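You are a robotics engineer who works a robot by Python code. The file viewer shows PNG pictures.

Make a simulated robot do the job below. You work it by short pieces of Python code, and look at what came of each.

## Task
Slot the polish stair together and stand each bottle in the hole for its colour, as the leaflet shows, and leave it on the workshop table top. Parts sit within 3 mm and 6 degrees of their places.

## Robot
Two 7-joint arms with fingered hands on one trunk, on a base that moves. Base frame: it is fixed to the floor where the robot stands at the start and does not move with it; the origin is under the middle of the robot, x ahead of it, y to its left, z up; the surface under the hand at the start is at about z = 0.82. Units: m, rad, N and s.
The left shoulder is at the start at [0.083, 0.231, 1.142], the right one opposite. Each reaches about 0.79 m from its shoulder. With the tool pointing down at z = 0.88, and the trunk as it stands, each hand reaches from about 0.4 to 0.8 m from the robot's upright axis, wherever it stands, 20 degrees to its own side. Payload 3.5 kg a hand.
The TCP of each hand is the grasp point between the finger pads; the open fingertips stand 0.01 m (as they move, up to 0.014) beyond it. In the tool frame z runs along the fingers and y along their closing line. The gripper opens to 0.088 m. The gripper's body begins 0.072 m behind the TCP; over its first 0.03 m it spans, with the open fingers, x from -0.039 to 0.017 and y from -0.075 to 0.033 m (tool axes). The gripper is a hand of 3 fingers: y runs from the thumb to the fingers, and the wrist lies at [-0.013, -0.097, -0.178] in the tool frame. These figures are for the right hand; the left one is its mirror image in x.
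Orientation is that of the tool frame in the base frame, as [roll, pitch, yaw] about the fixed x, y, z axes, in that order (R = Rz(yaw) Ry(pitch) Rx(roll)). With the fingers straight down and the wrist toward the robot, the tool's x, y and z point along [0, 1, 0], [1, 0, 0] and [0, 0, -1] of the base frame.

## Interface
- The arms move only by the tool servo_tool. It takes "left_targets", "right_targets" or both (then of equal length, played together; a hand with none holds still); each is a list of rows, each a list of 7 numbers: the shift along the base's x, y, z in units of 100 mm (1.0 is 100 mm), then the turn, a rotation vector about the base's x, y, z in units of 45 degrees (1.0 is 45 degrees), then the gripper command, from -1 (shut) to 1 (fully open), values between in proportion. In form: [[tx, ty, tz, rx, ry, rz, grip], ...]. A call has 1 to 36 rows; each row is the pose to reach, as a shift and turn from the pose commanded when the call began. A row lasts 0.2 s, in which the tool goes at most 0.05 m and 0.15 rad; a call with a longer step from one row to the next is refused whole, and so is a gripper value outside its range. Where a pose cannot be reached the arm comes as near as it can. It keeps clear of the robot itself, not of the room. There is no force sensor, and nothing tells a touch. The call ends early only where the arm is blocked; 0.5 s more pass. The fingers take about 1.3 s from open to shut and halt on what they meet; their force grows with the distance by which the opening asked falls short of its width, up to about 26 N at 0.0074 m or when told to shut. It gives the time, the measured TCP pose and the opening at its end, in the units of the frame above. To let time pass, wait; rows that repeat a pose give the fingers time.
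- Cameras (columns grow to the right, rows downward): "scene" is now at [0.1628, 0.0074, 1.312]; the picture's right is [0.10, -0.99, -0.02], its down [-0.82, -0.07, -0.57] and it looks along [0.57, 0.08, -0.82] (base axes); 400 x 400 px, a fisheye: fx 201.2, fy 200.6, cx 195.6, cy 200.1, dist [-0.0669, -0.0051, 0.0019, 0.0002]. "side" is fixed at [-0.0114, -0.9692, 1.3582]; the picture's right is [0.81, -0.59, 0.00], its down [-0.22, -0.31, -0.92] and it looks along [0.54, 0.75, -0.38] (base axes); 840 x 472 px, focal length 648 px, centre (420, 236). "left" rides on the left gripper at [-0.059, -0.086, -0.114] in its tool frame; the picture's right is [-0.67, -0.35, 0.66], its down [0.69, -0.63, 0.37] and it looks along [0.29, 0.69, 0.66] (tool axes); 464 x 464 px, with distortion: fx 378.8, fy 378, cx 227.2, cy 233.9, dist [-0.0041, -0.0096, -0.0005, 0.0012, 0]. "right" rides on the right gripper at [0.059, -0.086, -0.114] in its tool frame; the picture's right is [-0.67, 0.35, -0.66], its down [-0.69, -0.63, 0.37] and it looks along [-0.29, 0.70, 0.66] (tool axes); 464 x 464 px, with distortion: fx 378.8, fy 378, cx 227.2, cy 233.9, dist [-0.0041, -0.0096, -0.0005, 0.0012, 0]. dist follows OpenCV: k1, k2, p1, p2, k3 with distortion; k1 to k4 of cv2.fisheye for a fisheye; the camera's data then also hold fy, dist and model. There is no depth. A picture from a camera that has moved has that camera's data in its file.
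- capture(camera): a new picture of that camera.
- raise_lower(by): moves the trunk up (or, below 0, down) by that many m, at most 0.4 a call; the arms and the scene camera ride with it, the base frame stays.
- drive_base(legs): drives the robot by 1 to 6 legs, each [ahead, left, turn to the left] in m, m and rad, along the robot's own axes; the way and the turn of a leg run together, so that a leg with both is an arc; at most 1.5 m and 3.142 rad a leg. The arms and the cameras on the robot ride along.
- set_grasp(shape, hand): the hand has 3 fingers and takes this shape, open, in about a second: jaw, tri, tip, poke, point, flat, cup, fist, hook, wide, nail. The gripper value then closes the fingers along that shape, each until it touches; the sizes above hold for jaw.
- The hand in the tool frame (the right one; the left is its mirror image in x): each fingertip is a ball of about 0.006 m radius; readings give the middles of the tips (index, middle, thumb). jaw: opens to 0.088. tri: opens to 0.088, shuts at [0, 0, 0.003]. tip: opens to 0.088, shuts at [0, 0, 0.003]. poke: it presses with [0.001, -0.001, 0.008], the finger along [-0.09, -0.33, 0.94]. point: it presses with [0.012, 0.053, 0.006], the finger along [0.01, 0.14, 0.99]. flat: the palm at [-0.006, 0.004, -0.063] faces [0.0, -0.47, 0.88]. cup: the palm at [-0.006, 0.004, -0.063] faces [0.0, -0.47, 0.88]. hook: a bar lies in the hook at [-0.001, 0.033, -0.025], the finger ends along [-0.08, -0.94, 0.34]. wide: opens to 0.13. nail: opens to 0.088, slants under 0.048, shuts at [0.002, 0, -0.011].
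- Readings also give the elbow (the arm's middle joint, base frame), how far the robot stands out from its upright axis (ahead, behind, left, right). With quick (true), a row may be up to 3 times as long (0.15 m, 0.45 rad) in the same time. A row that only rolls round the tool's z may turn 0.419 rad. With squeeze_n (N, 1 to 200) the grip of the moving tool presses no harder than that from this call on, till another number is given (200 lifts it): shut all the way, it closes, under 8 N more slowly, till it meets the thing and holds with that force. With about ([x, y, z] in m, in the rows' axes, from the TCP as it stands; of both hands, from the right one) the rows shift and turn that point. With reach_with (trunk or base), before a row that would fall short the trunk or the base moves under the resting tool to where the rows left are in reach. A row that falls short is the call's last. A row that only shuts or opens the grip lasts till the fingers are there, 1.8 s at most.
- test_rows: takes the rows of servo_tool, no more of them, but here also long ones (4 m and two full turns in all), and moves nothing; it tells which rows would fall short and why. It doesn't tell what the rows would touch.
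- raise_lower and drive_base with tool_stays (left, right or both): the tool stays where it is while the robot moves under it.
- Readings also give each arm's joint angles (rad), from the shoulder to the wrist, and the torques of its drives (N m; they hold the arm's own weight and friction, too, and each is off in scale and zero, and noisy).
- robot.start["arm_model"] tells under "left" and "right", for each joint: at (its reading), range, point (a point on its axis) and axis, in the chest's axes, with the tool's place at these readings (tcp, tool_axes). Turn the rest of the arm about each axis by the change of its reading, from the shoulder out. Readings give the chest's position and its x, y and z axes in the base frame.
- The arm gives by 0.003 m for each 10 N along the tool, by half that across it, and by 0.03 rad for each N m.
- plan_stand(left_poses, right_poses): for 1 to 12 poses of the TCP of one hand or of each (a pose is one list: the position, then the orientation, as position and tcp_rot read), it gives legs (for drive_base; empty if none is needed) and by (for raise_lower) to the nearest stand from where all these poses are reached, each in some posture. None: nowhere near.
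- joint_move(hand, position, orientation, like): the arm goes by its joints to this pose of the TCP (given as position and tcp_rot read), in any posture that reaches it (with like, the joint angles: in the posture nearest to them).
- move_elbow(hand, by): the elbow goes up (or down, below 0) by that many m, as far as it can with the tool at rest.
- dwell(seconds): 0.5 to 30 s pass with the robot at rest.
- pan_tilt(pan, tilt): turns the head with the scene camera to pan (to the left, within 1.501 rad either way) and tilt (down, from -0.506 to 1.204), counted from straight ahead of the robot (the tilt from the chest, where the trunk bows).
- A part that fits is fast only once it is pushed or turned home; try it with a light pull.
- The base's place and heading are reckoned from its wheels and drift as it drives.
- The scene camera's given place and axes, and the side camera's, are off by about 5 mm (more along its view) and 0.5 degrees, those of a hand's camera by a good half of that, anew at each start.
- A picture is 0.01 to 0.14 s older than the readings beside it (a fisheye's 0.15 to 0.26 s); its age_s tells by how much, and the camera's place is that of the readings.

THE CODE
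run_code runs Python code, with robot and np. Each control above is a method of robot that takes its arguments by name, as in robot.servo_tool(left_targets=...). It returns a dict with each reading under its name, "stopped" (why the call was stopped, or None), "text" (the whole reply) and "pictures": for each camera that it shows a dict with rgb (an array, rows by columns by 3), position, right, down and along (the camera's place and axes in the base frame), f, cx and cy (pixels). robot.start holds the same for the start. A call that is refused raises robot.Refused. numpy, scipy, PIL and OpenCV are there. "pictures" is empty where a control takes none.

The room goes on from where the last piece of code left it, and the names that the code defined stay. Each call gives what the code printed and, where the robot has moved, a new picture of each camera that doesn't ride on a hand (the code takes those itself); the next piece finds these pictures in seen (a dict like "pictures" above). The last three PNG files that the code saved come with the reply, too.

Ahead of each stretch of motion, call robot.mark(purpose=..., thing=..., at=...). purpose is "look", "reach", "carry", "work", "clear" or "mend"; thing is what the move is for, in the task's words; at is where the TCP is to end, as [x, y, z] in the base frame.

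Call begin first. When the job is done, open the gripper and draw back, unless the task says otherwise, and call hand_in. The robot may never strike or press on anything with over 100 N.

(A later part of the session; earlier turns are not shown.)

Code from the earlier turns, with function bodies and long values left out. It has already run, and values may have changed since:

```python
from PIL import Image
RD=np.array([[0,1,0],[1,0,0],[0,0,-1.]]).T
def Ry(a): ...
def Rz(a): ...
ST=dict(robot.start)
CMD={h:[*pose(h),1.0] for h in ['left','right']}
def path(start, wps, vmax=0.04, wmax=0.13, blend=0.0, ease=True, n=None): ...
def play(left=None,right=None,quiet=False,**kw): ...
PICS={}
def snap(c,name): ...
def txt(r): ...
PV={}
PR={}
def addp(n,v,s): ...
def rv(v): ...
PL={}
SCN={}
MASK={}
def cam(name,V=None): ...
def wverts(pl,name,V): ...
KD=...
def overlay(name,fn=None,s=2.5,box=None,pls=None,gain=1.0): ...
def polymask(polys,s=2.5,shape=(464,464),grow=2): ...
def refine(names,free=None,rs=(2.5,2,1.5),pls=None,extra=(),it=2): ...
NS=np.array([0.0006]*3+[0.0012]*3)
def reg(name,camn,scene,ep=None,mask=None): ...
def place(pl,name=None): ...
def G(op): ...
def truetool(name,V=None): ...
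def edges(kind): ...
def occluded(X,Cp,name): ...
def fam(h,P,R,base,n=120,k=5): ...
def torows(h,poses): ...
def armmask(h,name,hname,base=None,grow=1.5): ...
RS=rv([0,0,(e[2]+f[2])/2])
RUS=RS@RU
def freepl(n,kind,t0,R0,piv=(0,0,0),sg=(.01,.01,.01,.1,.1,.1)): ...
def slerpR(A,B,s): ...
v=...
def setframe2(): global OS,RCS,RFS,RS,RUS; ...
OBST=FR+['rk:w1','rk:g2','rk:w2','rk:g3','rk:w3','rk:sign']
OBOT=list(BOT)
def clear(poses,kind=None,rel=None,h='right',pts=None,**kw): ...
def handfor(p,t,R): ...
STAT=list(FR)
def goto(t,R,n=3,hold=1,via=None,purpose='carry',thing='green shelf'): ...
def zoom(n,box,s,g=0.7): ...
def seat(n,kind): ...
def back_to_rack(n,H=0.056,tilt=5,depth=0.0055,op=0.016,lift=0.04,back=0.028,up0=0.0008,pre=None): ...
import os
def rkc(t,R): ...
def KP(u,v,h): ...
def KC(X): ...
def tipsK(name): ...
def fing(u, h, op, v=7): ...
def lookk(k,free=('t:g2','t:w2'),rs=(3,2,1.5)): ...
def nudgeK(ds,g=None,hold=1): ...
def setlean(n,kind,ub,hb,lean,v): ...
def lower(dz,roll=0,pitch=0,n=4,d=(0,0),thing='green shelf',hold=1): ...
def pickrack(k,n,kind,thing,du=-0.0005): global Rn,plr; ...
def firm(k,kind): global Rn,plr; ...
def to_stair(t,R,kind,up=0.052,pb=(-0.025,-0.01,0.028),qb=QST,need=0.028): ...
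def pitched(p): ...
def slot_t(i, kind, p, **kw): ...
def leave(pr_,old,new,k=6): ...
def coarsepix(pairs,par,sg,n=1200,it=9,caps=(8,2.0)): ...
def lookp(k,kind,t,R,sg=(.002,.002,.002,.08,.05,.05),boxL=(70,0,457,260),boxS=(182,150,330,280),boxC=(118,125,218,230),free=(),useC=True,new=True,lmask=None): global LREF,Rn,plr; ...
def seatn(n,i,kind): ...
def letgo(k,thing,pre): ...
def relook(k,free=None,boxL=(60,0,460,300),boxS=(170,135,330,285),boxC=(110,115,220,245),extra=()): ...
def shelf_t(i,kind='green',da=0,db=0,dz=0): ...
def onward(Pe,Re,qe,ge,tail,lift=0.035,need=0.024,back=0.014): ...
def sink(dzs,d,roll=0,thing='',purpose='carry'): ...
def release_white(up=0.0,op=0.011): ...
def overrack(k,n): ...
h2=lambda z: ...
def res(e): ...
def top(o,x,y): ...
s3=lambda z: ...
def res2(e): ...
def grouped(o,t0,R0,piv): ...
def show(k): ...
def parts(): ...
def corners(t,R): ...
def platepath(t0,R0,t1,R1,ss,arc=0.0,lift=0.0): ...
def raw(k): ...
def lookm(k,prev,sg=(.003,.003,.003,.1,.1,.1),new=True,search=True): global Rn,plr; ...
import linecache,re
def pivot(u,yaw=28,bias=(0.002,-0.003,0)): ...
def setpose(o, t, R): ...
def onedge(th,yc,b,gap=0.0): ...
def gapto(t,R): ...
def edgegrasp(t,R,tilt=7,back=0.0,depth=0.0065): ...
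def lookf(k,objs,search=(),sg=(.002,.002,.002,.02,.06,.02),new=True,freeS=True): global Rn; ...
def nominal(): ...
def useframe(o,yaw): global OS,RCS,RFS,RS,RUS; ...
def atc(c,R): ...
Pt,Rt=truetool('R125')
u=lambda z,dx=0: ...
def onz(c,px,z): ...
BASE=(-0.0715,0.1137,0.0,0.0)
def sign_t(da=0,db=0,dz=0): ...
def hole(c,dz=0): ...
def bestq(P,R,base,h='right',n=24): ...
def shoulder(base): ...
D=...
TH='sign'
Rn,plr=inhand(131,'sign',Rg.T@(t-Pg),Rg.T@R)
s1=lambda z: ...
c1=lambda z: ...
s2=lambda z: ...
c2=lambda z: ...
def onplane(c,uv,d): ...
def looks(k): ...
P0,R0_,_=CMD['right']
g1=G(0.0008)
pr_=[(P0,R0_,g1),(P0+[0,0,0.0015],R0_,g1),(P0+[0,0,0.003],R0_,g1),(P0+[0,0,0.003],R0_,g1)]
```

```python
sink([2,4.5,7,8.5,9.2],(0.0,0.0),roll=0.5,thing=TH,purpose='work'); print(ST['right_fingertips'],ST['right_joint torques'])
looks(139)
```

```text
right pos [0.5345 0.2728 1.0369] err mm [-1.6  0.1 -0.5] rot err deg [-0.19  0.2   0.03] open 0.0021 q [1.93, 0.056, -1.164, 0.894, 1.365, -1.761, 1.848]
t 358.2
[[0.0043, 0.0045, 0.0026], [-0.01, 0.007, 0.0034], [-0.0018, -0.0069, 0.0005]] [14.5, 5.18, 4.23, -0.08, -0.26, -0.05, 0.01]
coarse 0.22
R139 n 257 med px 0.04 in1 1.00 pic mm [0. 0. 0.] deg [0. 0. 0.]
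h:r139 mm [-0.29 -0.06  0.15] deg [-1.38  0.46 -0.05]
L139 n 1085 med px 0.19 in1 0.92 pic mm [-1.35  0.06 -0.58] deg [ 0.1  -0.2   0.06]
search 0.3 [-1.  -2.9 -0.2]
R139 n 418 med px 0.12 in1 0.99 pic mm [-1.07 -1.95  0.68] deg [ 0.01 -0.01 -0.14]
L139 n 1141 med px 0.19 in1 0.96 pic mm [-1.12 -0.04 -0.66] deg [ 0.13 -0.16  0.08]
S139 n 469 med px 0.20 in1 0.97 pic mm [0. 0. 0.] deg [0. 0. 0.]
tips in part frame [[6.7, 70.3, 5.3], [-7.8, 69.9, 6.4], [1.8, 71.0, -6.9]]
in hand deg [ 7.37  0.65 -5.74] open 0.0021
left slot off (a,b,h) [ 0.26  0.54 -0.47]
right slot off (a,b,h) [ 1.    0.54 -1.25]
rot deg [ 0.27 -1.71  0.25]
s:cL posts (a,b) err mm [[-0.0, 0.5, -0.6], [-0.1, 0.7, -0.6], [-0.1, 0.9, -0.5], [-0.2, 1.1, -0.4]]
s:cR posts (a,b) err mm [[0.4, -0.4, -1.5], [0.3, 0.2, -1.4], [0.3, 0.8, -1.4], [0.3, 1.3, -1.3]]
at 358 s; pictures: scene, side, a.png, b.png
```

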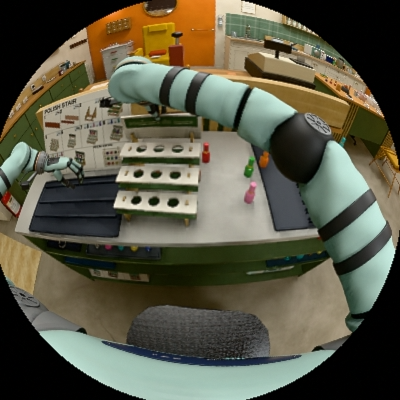

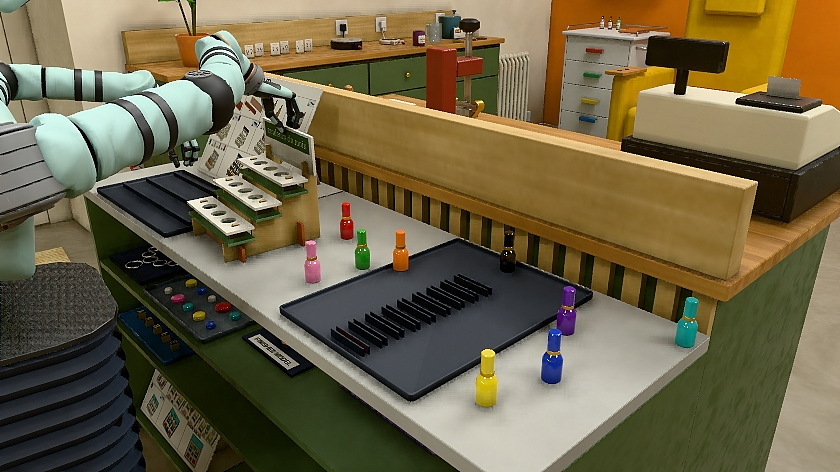

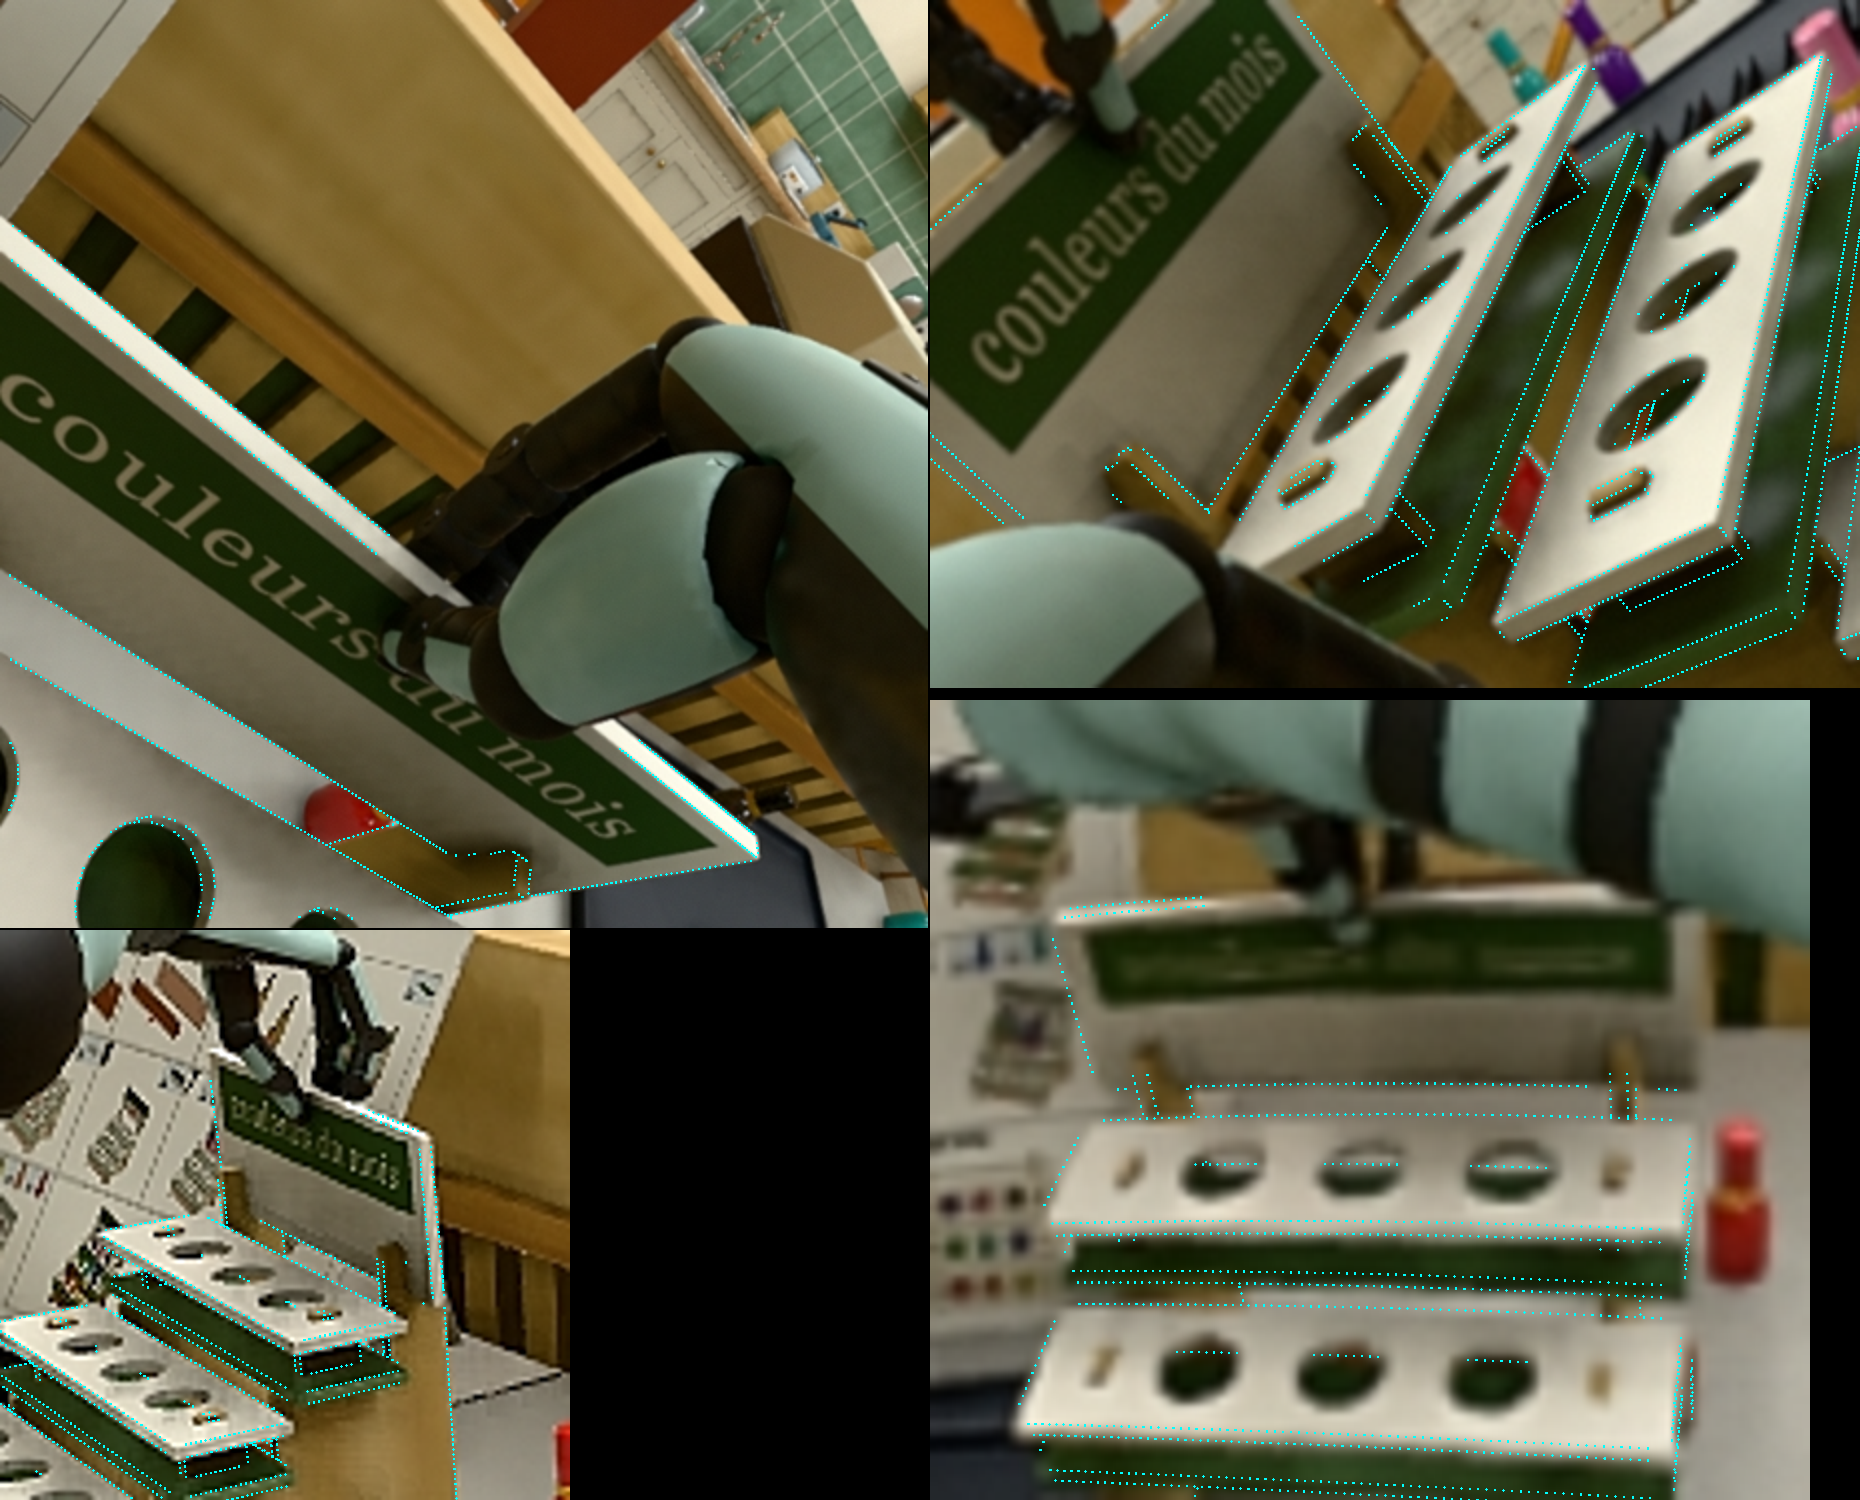

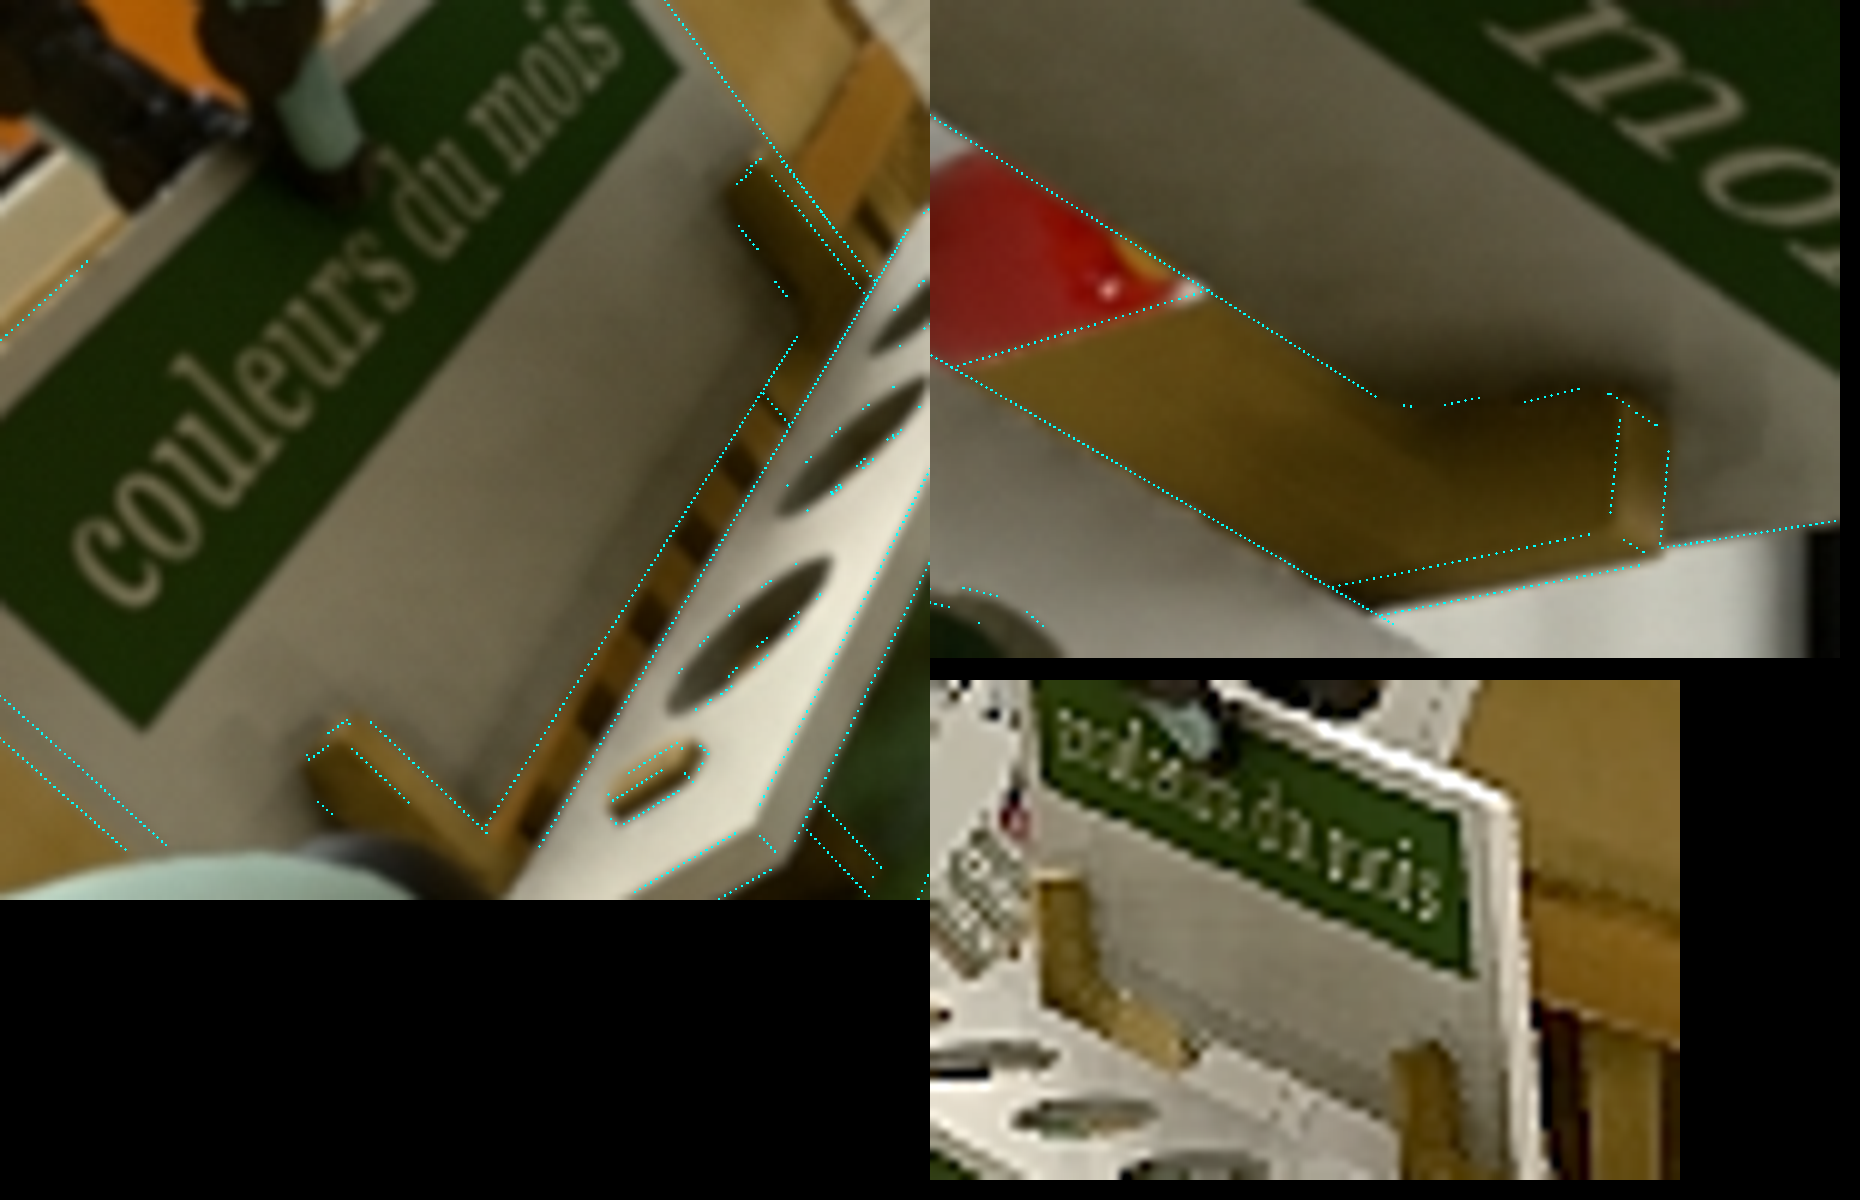

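```python
ts,Rs_=place(plr,'R139'); freepl('s:sign','sign',ts,Rs_,(0,0.012,0),sg=(.002,.002,.002,.03,.05,.01)); STAT.append('s:sign'); OBST.append('s:sign')
P0,R0_,_=CMD['right']; g=G(0.018); P1=P0+RS@[-0.001,0,0]
pr_=[(P0,R0_,g)]+[(P1+RS@[-0.04*z,0,z],R0_,g) for z in(0.004,0.014,0.028,0.038,0.04)]
letgo(140,TH,pr_)
names=[k for k,v in globals().items() if callable(v) and hasattr(v,'__code__') and v.__code__.co_filename.startswith('code')]
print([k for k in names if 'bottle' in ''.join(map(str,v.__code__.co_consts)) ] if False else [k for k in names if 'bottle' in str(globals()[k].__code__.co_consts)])
print(names)
```

```text
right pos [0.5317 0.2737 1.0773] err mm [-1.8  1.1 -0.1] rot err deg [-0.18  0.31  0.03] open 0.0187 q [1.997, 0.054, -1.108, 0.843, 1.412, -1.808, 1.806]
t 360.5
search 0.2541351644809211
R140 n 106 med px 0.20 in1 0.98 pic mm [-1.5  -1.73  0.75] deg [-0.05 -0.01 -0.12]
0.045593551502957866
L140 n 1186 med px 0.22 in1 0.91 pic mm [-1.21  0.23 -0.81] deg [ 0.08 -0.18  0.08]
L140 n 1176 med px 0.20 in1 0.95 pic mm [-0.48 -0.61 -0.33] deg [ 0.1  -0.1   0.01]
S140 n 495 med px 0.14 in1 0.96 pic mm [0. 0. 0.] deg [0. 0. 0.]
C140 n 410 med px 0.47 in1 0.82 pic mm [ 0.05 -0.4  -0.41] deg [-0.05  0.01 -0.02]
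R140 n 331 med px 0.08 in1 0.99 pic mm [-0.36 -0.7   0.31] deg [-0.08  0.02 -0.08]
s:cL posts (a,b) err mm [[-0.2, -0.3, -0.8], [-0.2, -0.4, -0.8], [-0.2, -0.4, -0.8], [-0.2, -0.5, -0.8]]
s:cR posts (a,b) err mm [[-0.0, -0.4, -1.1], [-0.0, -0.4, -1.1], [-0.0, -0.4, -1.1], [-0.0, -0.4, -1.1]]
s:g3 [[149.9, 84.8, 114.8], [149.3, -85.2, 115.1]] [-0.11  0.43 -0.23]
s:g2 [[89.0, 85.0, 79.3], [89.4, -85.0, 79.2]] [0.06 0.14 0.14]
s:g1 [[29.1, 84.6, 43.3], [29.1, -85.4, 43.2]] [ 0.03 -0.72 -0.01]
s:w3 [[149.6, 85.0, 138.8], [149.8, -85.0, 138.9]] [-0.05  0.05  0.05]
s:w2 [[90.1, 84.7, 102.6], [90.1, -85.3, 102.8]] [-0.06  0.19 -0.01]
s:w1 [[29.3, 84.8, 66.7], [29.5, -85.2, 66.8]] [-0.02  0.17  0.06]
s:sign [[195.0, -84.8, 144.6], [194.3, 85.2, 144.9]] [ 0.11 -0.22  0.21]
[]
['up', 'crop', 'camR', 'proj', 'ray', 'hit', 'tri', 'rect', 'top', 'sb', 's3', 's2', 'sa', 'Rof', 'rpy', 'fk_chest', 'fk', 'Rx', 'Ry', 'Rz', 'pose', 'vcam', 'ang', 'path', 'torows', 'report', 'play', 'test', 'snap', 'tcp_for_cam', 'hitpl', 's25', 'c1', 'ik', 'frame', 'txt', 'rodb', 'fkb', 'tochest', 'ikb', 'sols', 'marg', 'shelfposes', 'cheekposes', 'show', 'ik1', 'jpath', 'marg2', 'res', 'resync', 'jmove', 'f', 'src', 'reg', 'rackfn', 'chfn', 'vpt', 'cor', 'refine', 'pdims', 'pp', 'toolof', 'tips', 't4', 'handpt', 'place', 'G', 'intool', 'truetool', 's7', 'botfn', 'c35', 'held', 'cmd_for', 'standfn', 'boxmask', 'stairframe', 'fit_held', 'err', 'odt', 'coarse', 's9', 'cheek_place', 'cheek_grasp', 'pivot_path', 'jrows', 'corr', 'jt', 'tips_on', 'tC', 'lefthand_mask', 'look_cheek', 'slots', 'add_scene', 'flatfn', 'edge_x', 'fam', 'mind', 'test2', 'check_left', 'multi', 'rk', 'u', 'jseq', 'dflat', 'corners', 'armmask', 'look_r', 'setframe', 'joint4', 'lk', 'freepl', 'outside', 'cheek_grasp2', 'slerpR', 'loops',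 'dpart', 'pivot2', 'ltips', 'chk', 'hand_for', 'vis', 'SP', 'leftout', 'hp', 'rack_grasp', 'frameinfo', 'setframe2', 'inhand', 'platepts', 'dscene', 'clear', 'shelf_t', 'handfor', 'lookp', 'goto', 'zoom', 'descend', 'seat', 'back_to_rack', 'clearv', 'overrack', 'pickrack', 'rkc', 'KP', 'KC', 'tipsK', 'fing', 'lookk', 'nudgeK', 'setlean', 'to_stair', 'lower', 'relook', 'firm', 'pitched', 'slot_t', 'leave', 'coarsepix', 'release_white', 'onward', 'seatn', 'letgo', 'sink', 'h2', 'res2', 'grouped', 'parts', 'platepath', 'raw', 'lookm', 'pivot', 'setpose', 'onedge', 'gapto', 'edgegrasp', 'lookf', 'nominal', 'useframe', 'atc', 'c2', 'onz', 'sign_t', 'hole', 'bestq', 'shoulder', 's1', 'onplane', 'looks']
at 360 s; pictures: scene, side, b.png, a.png
```

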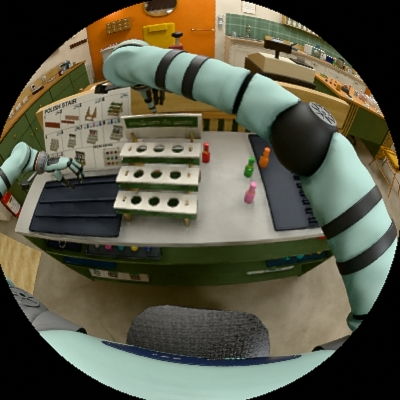

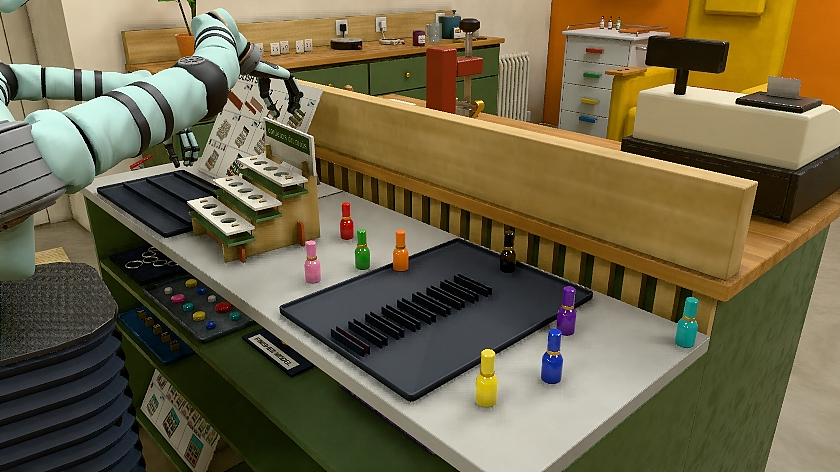

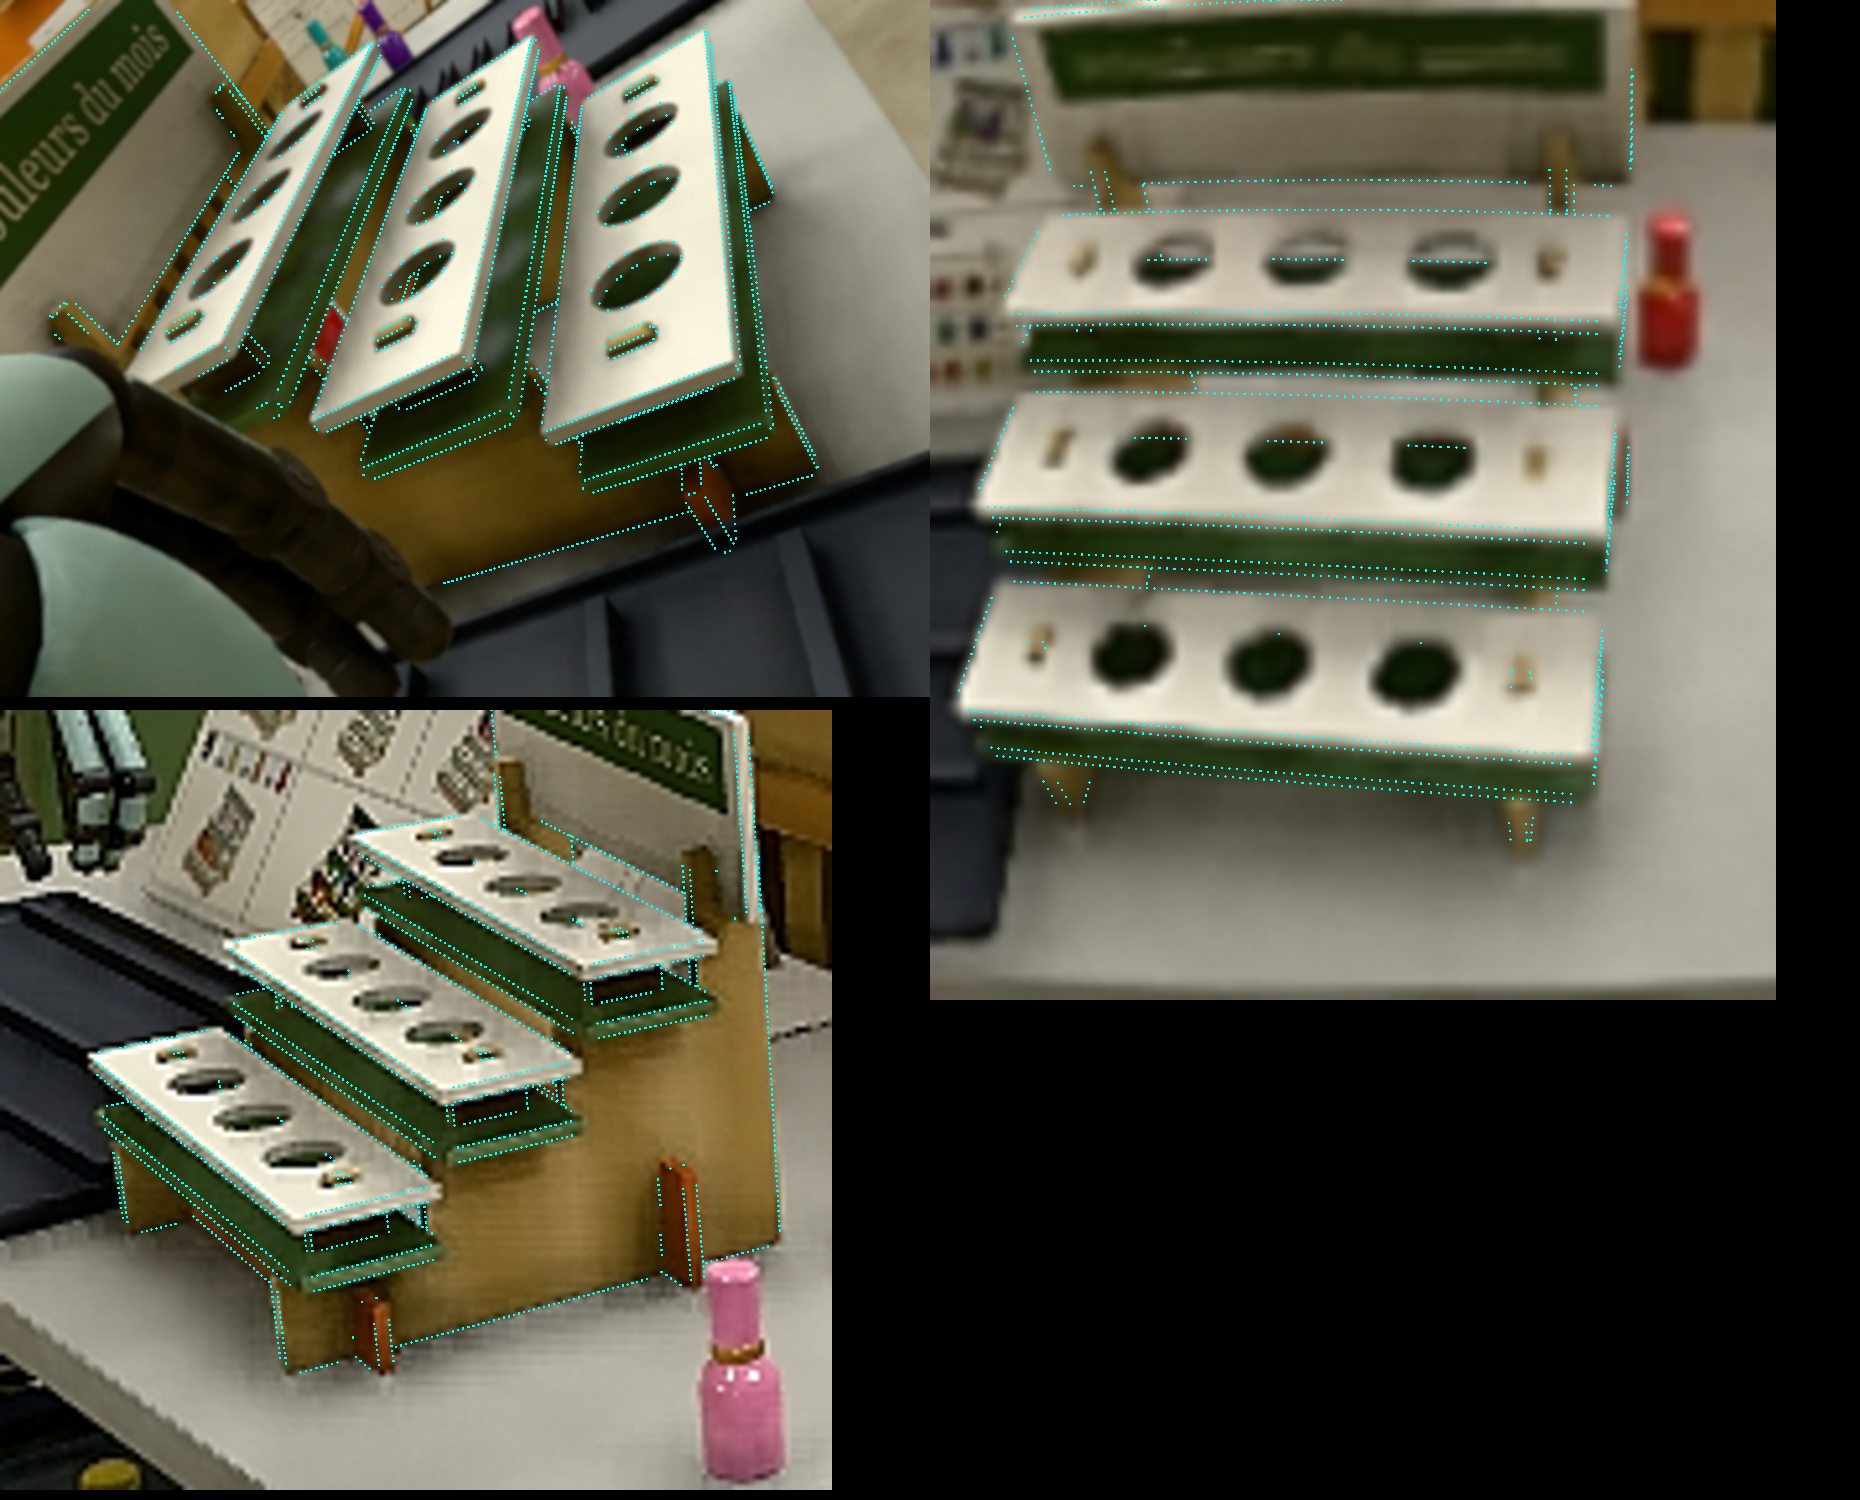

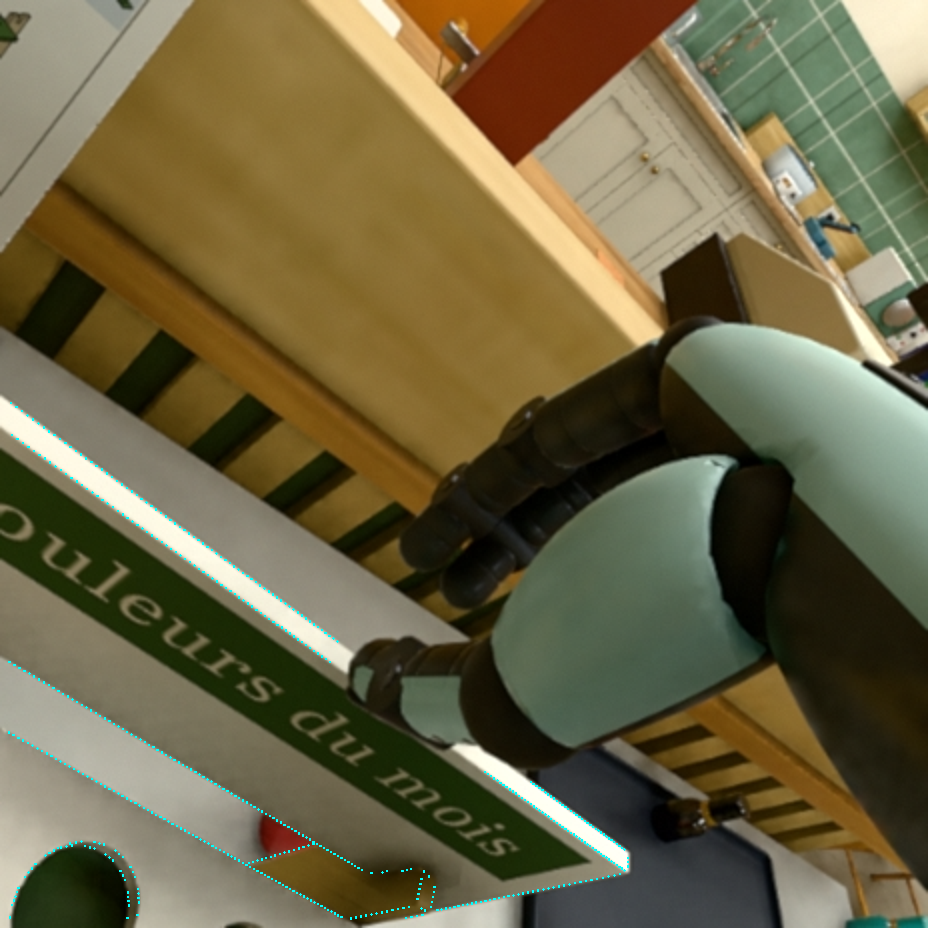

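```python
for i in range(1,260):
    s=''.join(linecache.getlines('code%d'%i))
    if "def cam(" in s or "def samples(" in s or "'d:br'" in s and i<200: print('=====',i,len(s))
big=[k for k,v in globals().items() if isinstance(v,str) and len(v)>500]; print(big)
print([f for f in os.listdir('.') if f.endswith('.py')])
```

```text
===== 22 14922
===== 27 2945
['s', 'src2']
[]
at 360 s; pictures: none, as the robot has not moved
```

```python
for k,(v,s) in dict(qb=(.0025,.0015),qc=(.002,.001),z1=(.0475,.003),z0=(.044,.003),rr=(.009,.001)).items(): addp('d:'+k,[v],s)
KD['bot2']='br cr bH qb qc z1 z0 rr'.split()
def botsil(t,ax,C,V):
    d=lambda k: V['d:'+k][0]; rb,rc,H=d('br'),d('cr'),d('bH'); v=C-t; cz=v@ax; e1=v-cz*ax; D_=np.linalg.norm(e1); e1=e1/D_; e2=np.cross(ax,e1); W=[]
    rho=lambda p: np.cos(p)*e1+np.sin(p)*e2
    for s in(1,-1):
        for r,zs in((rb,(0.005,0.029)),(rc,(0.051,H-0.004))): W+=[t+r*rho(s*np.arccos(r/D_))+z*ax for z in zs]
    for p in np.radians(np.linspace(-65,65,6)):
        b=np.arctan2(D_*np.cos(p)-rb,cz); q=d('qb'); W.append(t+(rb-q+q*np.cos(b))*1.02*rho(p)+(q-q*np.sin(b))*ax)
    for p in np.radians(np.linspace(115,245,5)):
        b=np.arctan2(rc-D_*np.cos(p),cz-H); q=d('qc'); W.append(t+(rc-q+q*np.cos(b))*1.03*rho(p)+(H-q+q*np.sin(b))*ax)
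    for r,z in((rc,d('z1')),(d('rr'),d('z0'))): W+=[t+r*1.03*rho(p)+z*ax for p in np.radians(np.linspace(-64,64,5))]
    return np.array(W)
E2=np.array([(0,1),(2,3),(4,5),(6,7)]+[(i,i+1) for i in range(8,13)]+[(i,i+1) for i in range(14,18)]+[(i,i+1) for i in range(19,23)]+[(i,i+1) for i in range(24,28)])
if '_wv1' not in globals(): _wv1,_ed1,_oc1=wverts,edges,occluded
def wverts(pl,name,V):
    kind,fn,_=PL[pl]
    if kind!='bot2': return _wv1(pl,name,V)
    t,R=fn(V,name); p=PICS[name]; return botsil(t,R[:,2],cam(name,V)['position'],V)
def edges(kind): return E2 if kind=='bot2' else _ed1(kind)
def occluded(X,Cp,name):
    sv=SCN[name]; SCN[name]=[p for p in sv if PL[p][0]!='bot2']
    try: occ=_oc1(X,Cp,name)
    finally: SCN[name]=sv
    d=Cp-X; d/=np.linalg.norm(d,axis=1,keepdims=True)
    for p in sv:
        if PL[p][0]!='bot2': continue
        t,R=PL[p][1](PV,name); x=(X-t)@R; e=d@R; r0=np.hypot(x[:,0],x[:,1])
        own=(r0<0.0149)&(x[:,2]>-0.001)&(x[:,2]<0.079)
        for z,r in [(z,0.0148) for z in np.linspace(0.001,0.036,9)]+[(z,0.0095) for z in np.linspace(0.04,0.077,10)]:
            s=(z-x[:,2])/np.where(abs(e[:,2])<1e-6,1e-6,e[:,2]); Q=x+e*s[:,None]; occ|=(~own)&(s>0)&(np.hypot(Q[:,0],Q[:,1])<r)
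    return occ
def freebot(n,t0,sg=(.004,.004,.0005,.0005,.0005)):
    addp(n,np.zeros(5),sg); t0=np.array(t0,float)
    PL[n]=('bot2',lambda V,name=None:(t0+V[n][:3],rv([V[n][3],V[n][4],0])),[n])
OLDB={b:place(b)[0].copy() for b in OBOT}
OBOT=[]
for b,t in OLDB.items(): freebot('B:'+b[2:],t); OBOT.append('B:'+b[2:])
def Rb(psi,tilt=3): return Rz(psi)@Ry(-tilt)@RD
def botgrasp(c,psi,up=0.0,tilt=3):
    R=Rb(psi,tilt); return place('B:'+c)[0]+[0,0,0.0675+up]-R@[-0.0015,0.0008,0],R
BP=np.array([[r*np.cos(a),r*np.sin(a),z] for r,z in((.011,.003),(.011,.018),(.011,.035),(.0055,.05)) for a in np.arange(8)*np.pi/4])
setframe2(); LREF='L140'
TH='pink bottle'; g=G(0.034)
Pg,Rg=botgrasp('pink',40); P0,R0_,g0=CMD['right']
w=[(np.array([0.49,0.19,1.085]),slerpR(R0_,Rg,0.3),g),(Pg+[0.005,0.03,0.12],slerpR(R0_,Rg,0.85),g),(Pg+[0,0,0.055],Rg,g,0.035),(Pg+[0,0,0.034],Rg,g,0.02)]
pr_=path(CMD['right'],w,vmax=0.045,blend=1.0); pr_+=[pr_[-1]]
clear(pr_); print(txt(robot.test_rows(right_targets=torows('right',pr_))),len(pr_))
fam('right',Pg,Rg,BASE,k=3); fam('right',hole('pink',0.0675),Rb(82),BASE,k=3)
```

```text
frame [0.3426 0.2645 0.8212] 1.44 spacing 170.03
26h:sign 29h:sign 31h:sign 33h:sign 44h:sign 65h:sign 92h:sign 72h:pink 45h:pink 26h:pink 20h:pink 20h:pink
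every row is in reach 12
    [ 0.69 -0.    0.06  1.94  1.16 -2.24  0.45] m 0.4 elbow [ 0.24 -0.21  0.86] wrist [ 0.45 -0.18  1.06]
    [ 0.73  0.45 -0.28  1.94  1.3  -1.88  0.65] m 0.57 elbow [ 0.26 -0.33  0.9 ] wrist [ 0.45 -0.18  1.06]
    [ 1.    0.91 -0.78  1.96  1.34 -1.33  0.81] m 0.55 elbow [ 0.29 -0.42  1.01] wrist [ 0.45 -0.18  1.06]
    [ 1.91  1.07 -1.98  1.97  1.08 -0.52  1.21] m 0.54 elbow [ 0.33 -0.39  1.22] wrist [ 0.45 -0.18  1.06]
    [ 1.53 -0.23  0.13  0.86  1.19 -1.97 -0.09] m 0.17 elbow [ 0.34 -0.09  1.06] wrist [0.56 0.05 1.18]
    [ 1.58  0.04 -0.48  0.87  1.66 -1.67 -0.04] m 0.44 elbow [ 0.37 -0.14  1.08] wrist [0.56 0.05 1.18]
    [ 1.77  0.25 -1.09  0.88  2.14 -1.28 -0.15] m 0.65 elbow [ 0.38 -0.17  1.14] wrist [0.56 0.05 1.18]
at 360 s; pictures: scene, side
```

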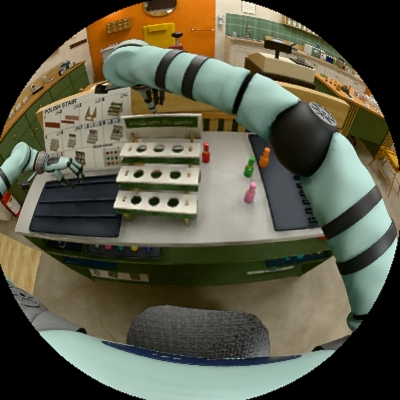

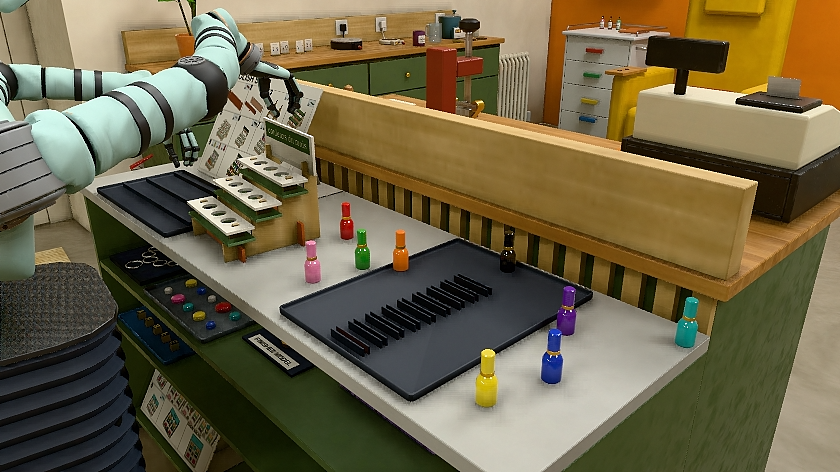

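```python
robot.mark(purpose='reach',thing=TH,at=[float(x) for x in pr_[-1][0]]); play(right=pr_); print(ST['right_elbow'],ST['right_fingertips'])
snap('right','R141'); reg('R141','right',OBOT+STAT,None,None); snap('side','S141')
im=Image.new('RGB',(1860,930)); im.paste(overlay('R141',s=2),(0,0)); im.paste(zoom('R141',(40,250,270,464),4,0.8),(930,0)); im.save('a.png')
```

```text
right pos [0.448  0.0093 0.9218] err mm [ 1.3  1.1 -0.9] rot err deg [ 0.1   0.14 -0.11] open 0.0334 q [1.127, 0.983, -0.836, 1.991, 1.429, -1.326, 0.867]
t 363.6
[0.2308, -0.3166, 1.0492] [[0.0042, 0.0225, 0.0025], [-0.0086, 0.0228, 0.0036], [-0.0003, -0.0239, 0.0029]]
at 364 s; pictures: scene, side, a.png
```

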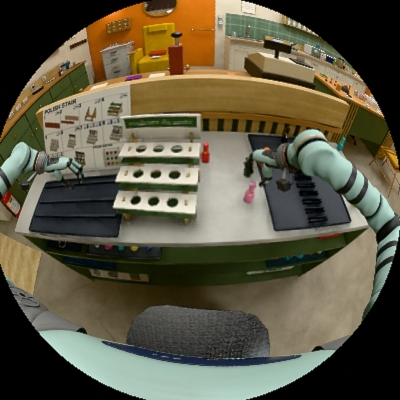

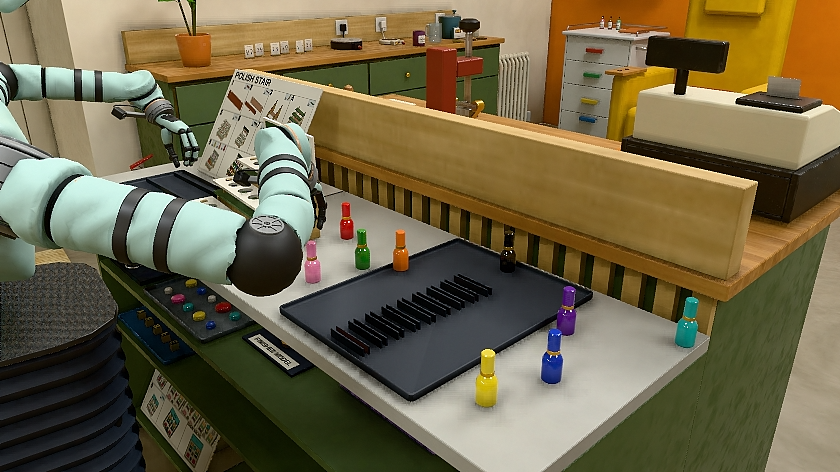

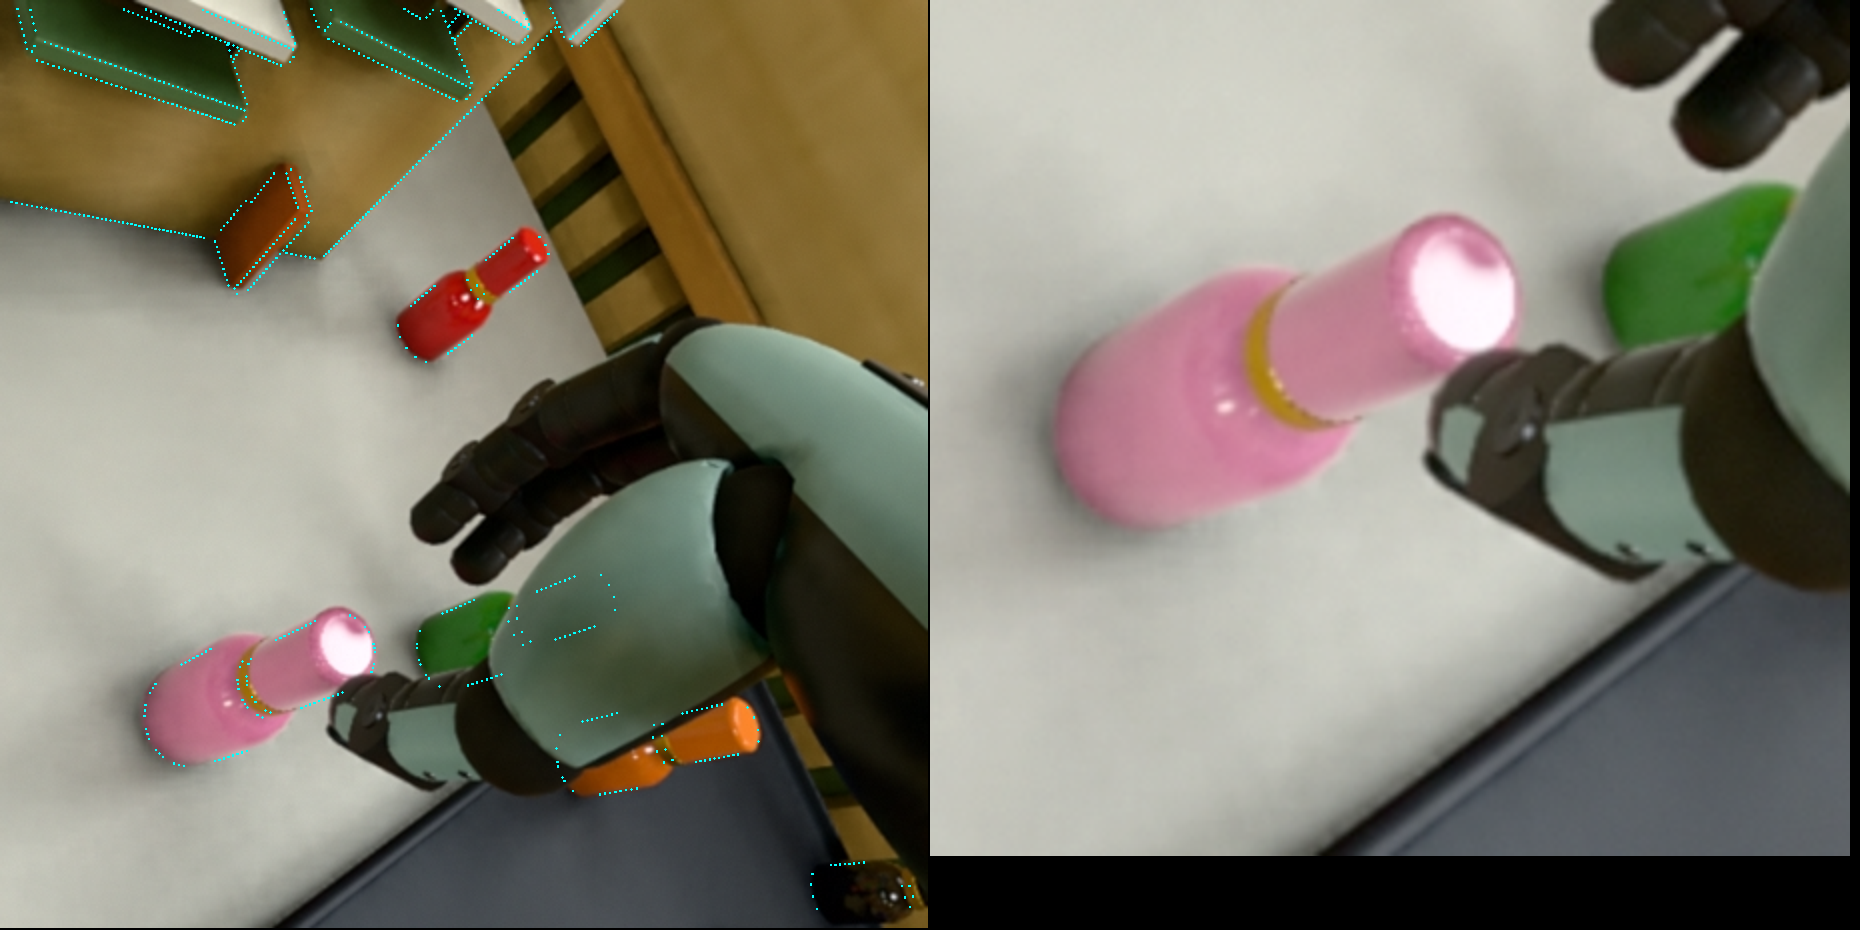

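```python
MR34=polymask([[(408,520),(418,498),(440,480),(450,455),(500,418),(525,388),(548,378),(560,383),(660,335),(690,315),(730,318),(830,345),(928,395),(928,880),(880,820),(810,740),(775,670),(585,770),(540,797),(500,788),(478,778),(435,792),(385,770),(326,735),(335,695),(365,672),(400,672),(420,680),(485,668),(490,630),(520,580),(545,545),(505,568),(478,588),(452,575),(452,548),(480,518),(455,535),(430,548)]],s=2,grow=2)
reg('R141','right',OBOT+STAT,None,MR34); PR['pic:R141']=(np.zeros(6),NS*1.5)
for k in('br','cr','bH'): PR['d:'+k]=(PV['d:'+k].copy(),np.array([0.0003]))
coarsepix([('R141',o) for o in STAT+['B:pink','B:red']],'pic:R141',(.0015,.0015,.0015,.002,.002,.002))
reg('S141','side',OBOT); MASK['S141']=armmask('right','S141','R141'); reg('S140','side',STAT+OBOT,None,MASK['S140'])
refine(['R141','S140'],free=lambda n:n in['pic:R141']+OBOT+['d:'+k for k in KD['bot2']],rs=(2.5,2,1.5,1.5))
print({k:round(D(k)*1e3,2) for k in KD['bot2']}); print({b:(PV[b][:3]*1e3).round(1).tolist() for b in OBOT})
Pt,Rt=truetool('R141'); print('bottle in tool',((place('B:pink')[0]+[0,0,0.0675]-Pt)@Rt*1e3).round(1),(Rt.T@[0,0,1]).round(3),'cmd-true',((CMD['right'][0]-Pt)*1e3).round(1))
im=Image.new('RGB',(1860,930)); im.paste(overlay('R141',s=2),(0,0)); im.paste(overlay('R141',s=6.5,box=(60,270,200,410)),(930,0)); im.save('a.png')
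```

```text
R141 n 448 med px 0.31 in1 0.92 pic mm [0.29 0.87 0.63] deg [-0.04 -0.01 -0.03]
S140 n 572 med px 0.15 in1 0.97 pic mm [0. 0. 0.] deg [0. 0. 0.]
Traceback (most recent call last):
  File "code271", line 7, in <module>
    print({k:round(D(k)*1e3,2) for k in KD['bot2']}); print({b:(PV[b][:3]*1e3).round(1).tolist() for b in OBOT})
                   ~^^^
TypeError: 'float' object is not callable
at 364 s; pictures: none, as the robot has not moved
```

```python
def D(k,V=None): return (V or PV)['d:'+k][0]
print({k:round(float(D(k))*1e3,2) for k in KD['bot2']}); print({b:(PV[b][:3]*1e3).round(1).tolist() for b in OBOT})
Pt,Rt=truetool('R141'); print('bottle in tool',((place('B:pink')[0]+[0,0,0.0675]-Pt)@Rt*1e3).round(1),(Rt.T@[0,0,1]).round(3),'cmd-true',((CMD['right'][0]-Pt)*1e3).round(1))
im=Image.new('RGB',(1860,930)); im.paste(overlay('R141',s=2),(0,0)); im.paste(overlay('R141',s=6.5,box=(60,270,200,410)),(930,0)); im.save('a.png')
```

```text
{'br': 13.97, 'cr': 8.39, 'bH': 77.05, 'qb': 1.44, 'qc': 2.74, 'z1': 48.47, 'z0': 43.84, 'rr': 8.97}
{'B:red': [-0.5, 0.2, 0.3], 'B:green': [0.5, 0.6, -0.1], 'B:pink': [0.3, 0.5, -0.2], 'B:orange': [-0.5, 0.1, 0.4], 'B:yellow': [-0.7, -0.9, -0.0], 'B:blue': [0.3, 0.3, 0.0], 'B:purple': [0.3, -0.3, -0.0], 'B:teal': [-0.3, -0.2, -0.0], 'B:black': [0.8, 0.9, -0.2]}
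bottle in tool [-0.1 -3.1 33.8] [ 0.003  0.053 -0.999] cmd-true [-2.9 -0.7  0.3]
at 364 s; pictures: a.png
```

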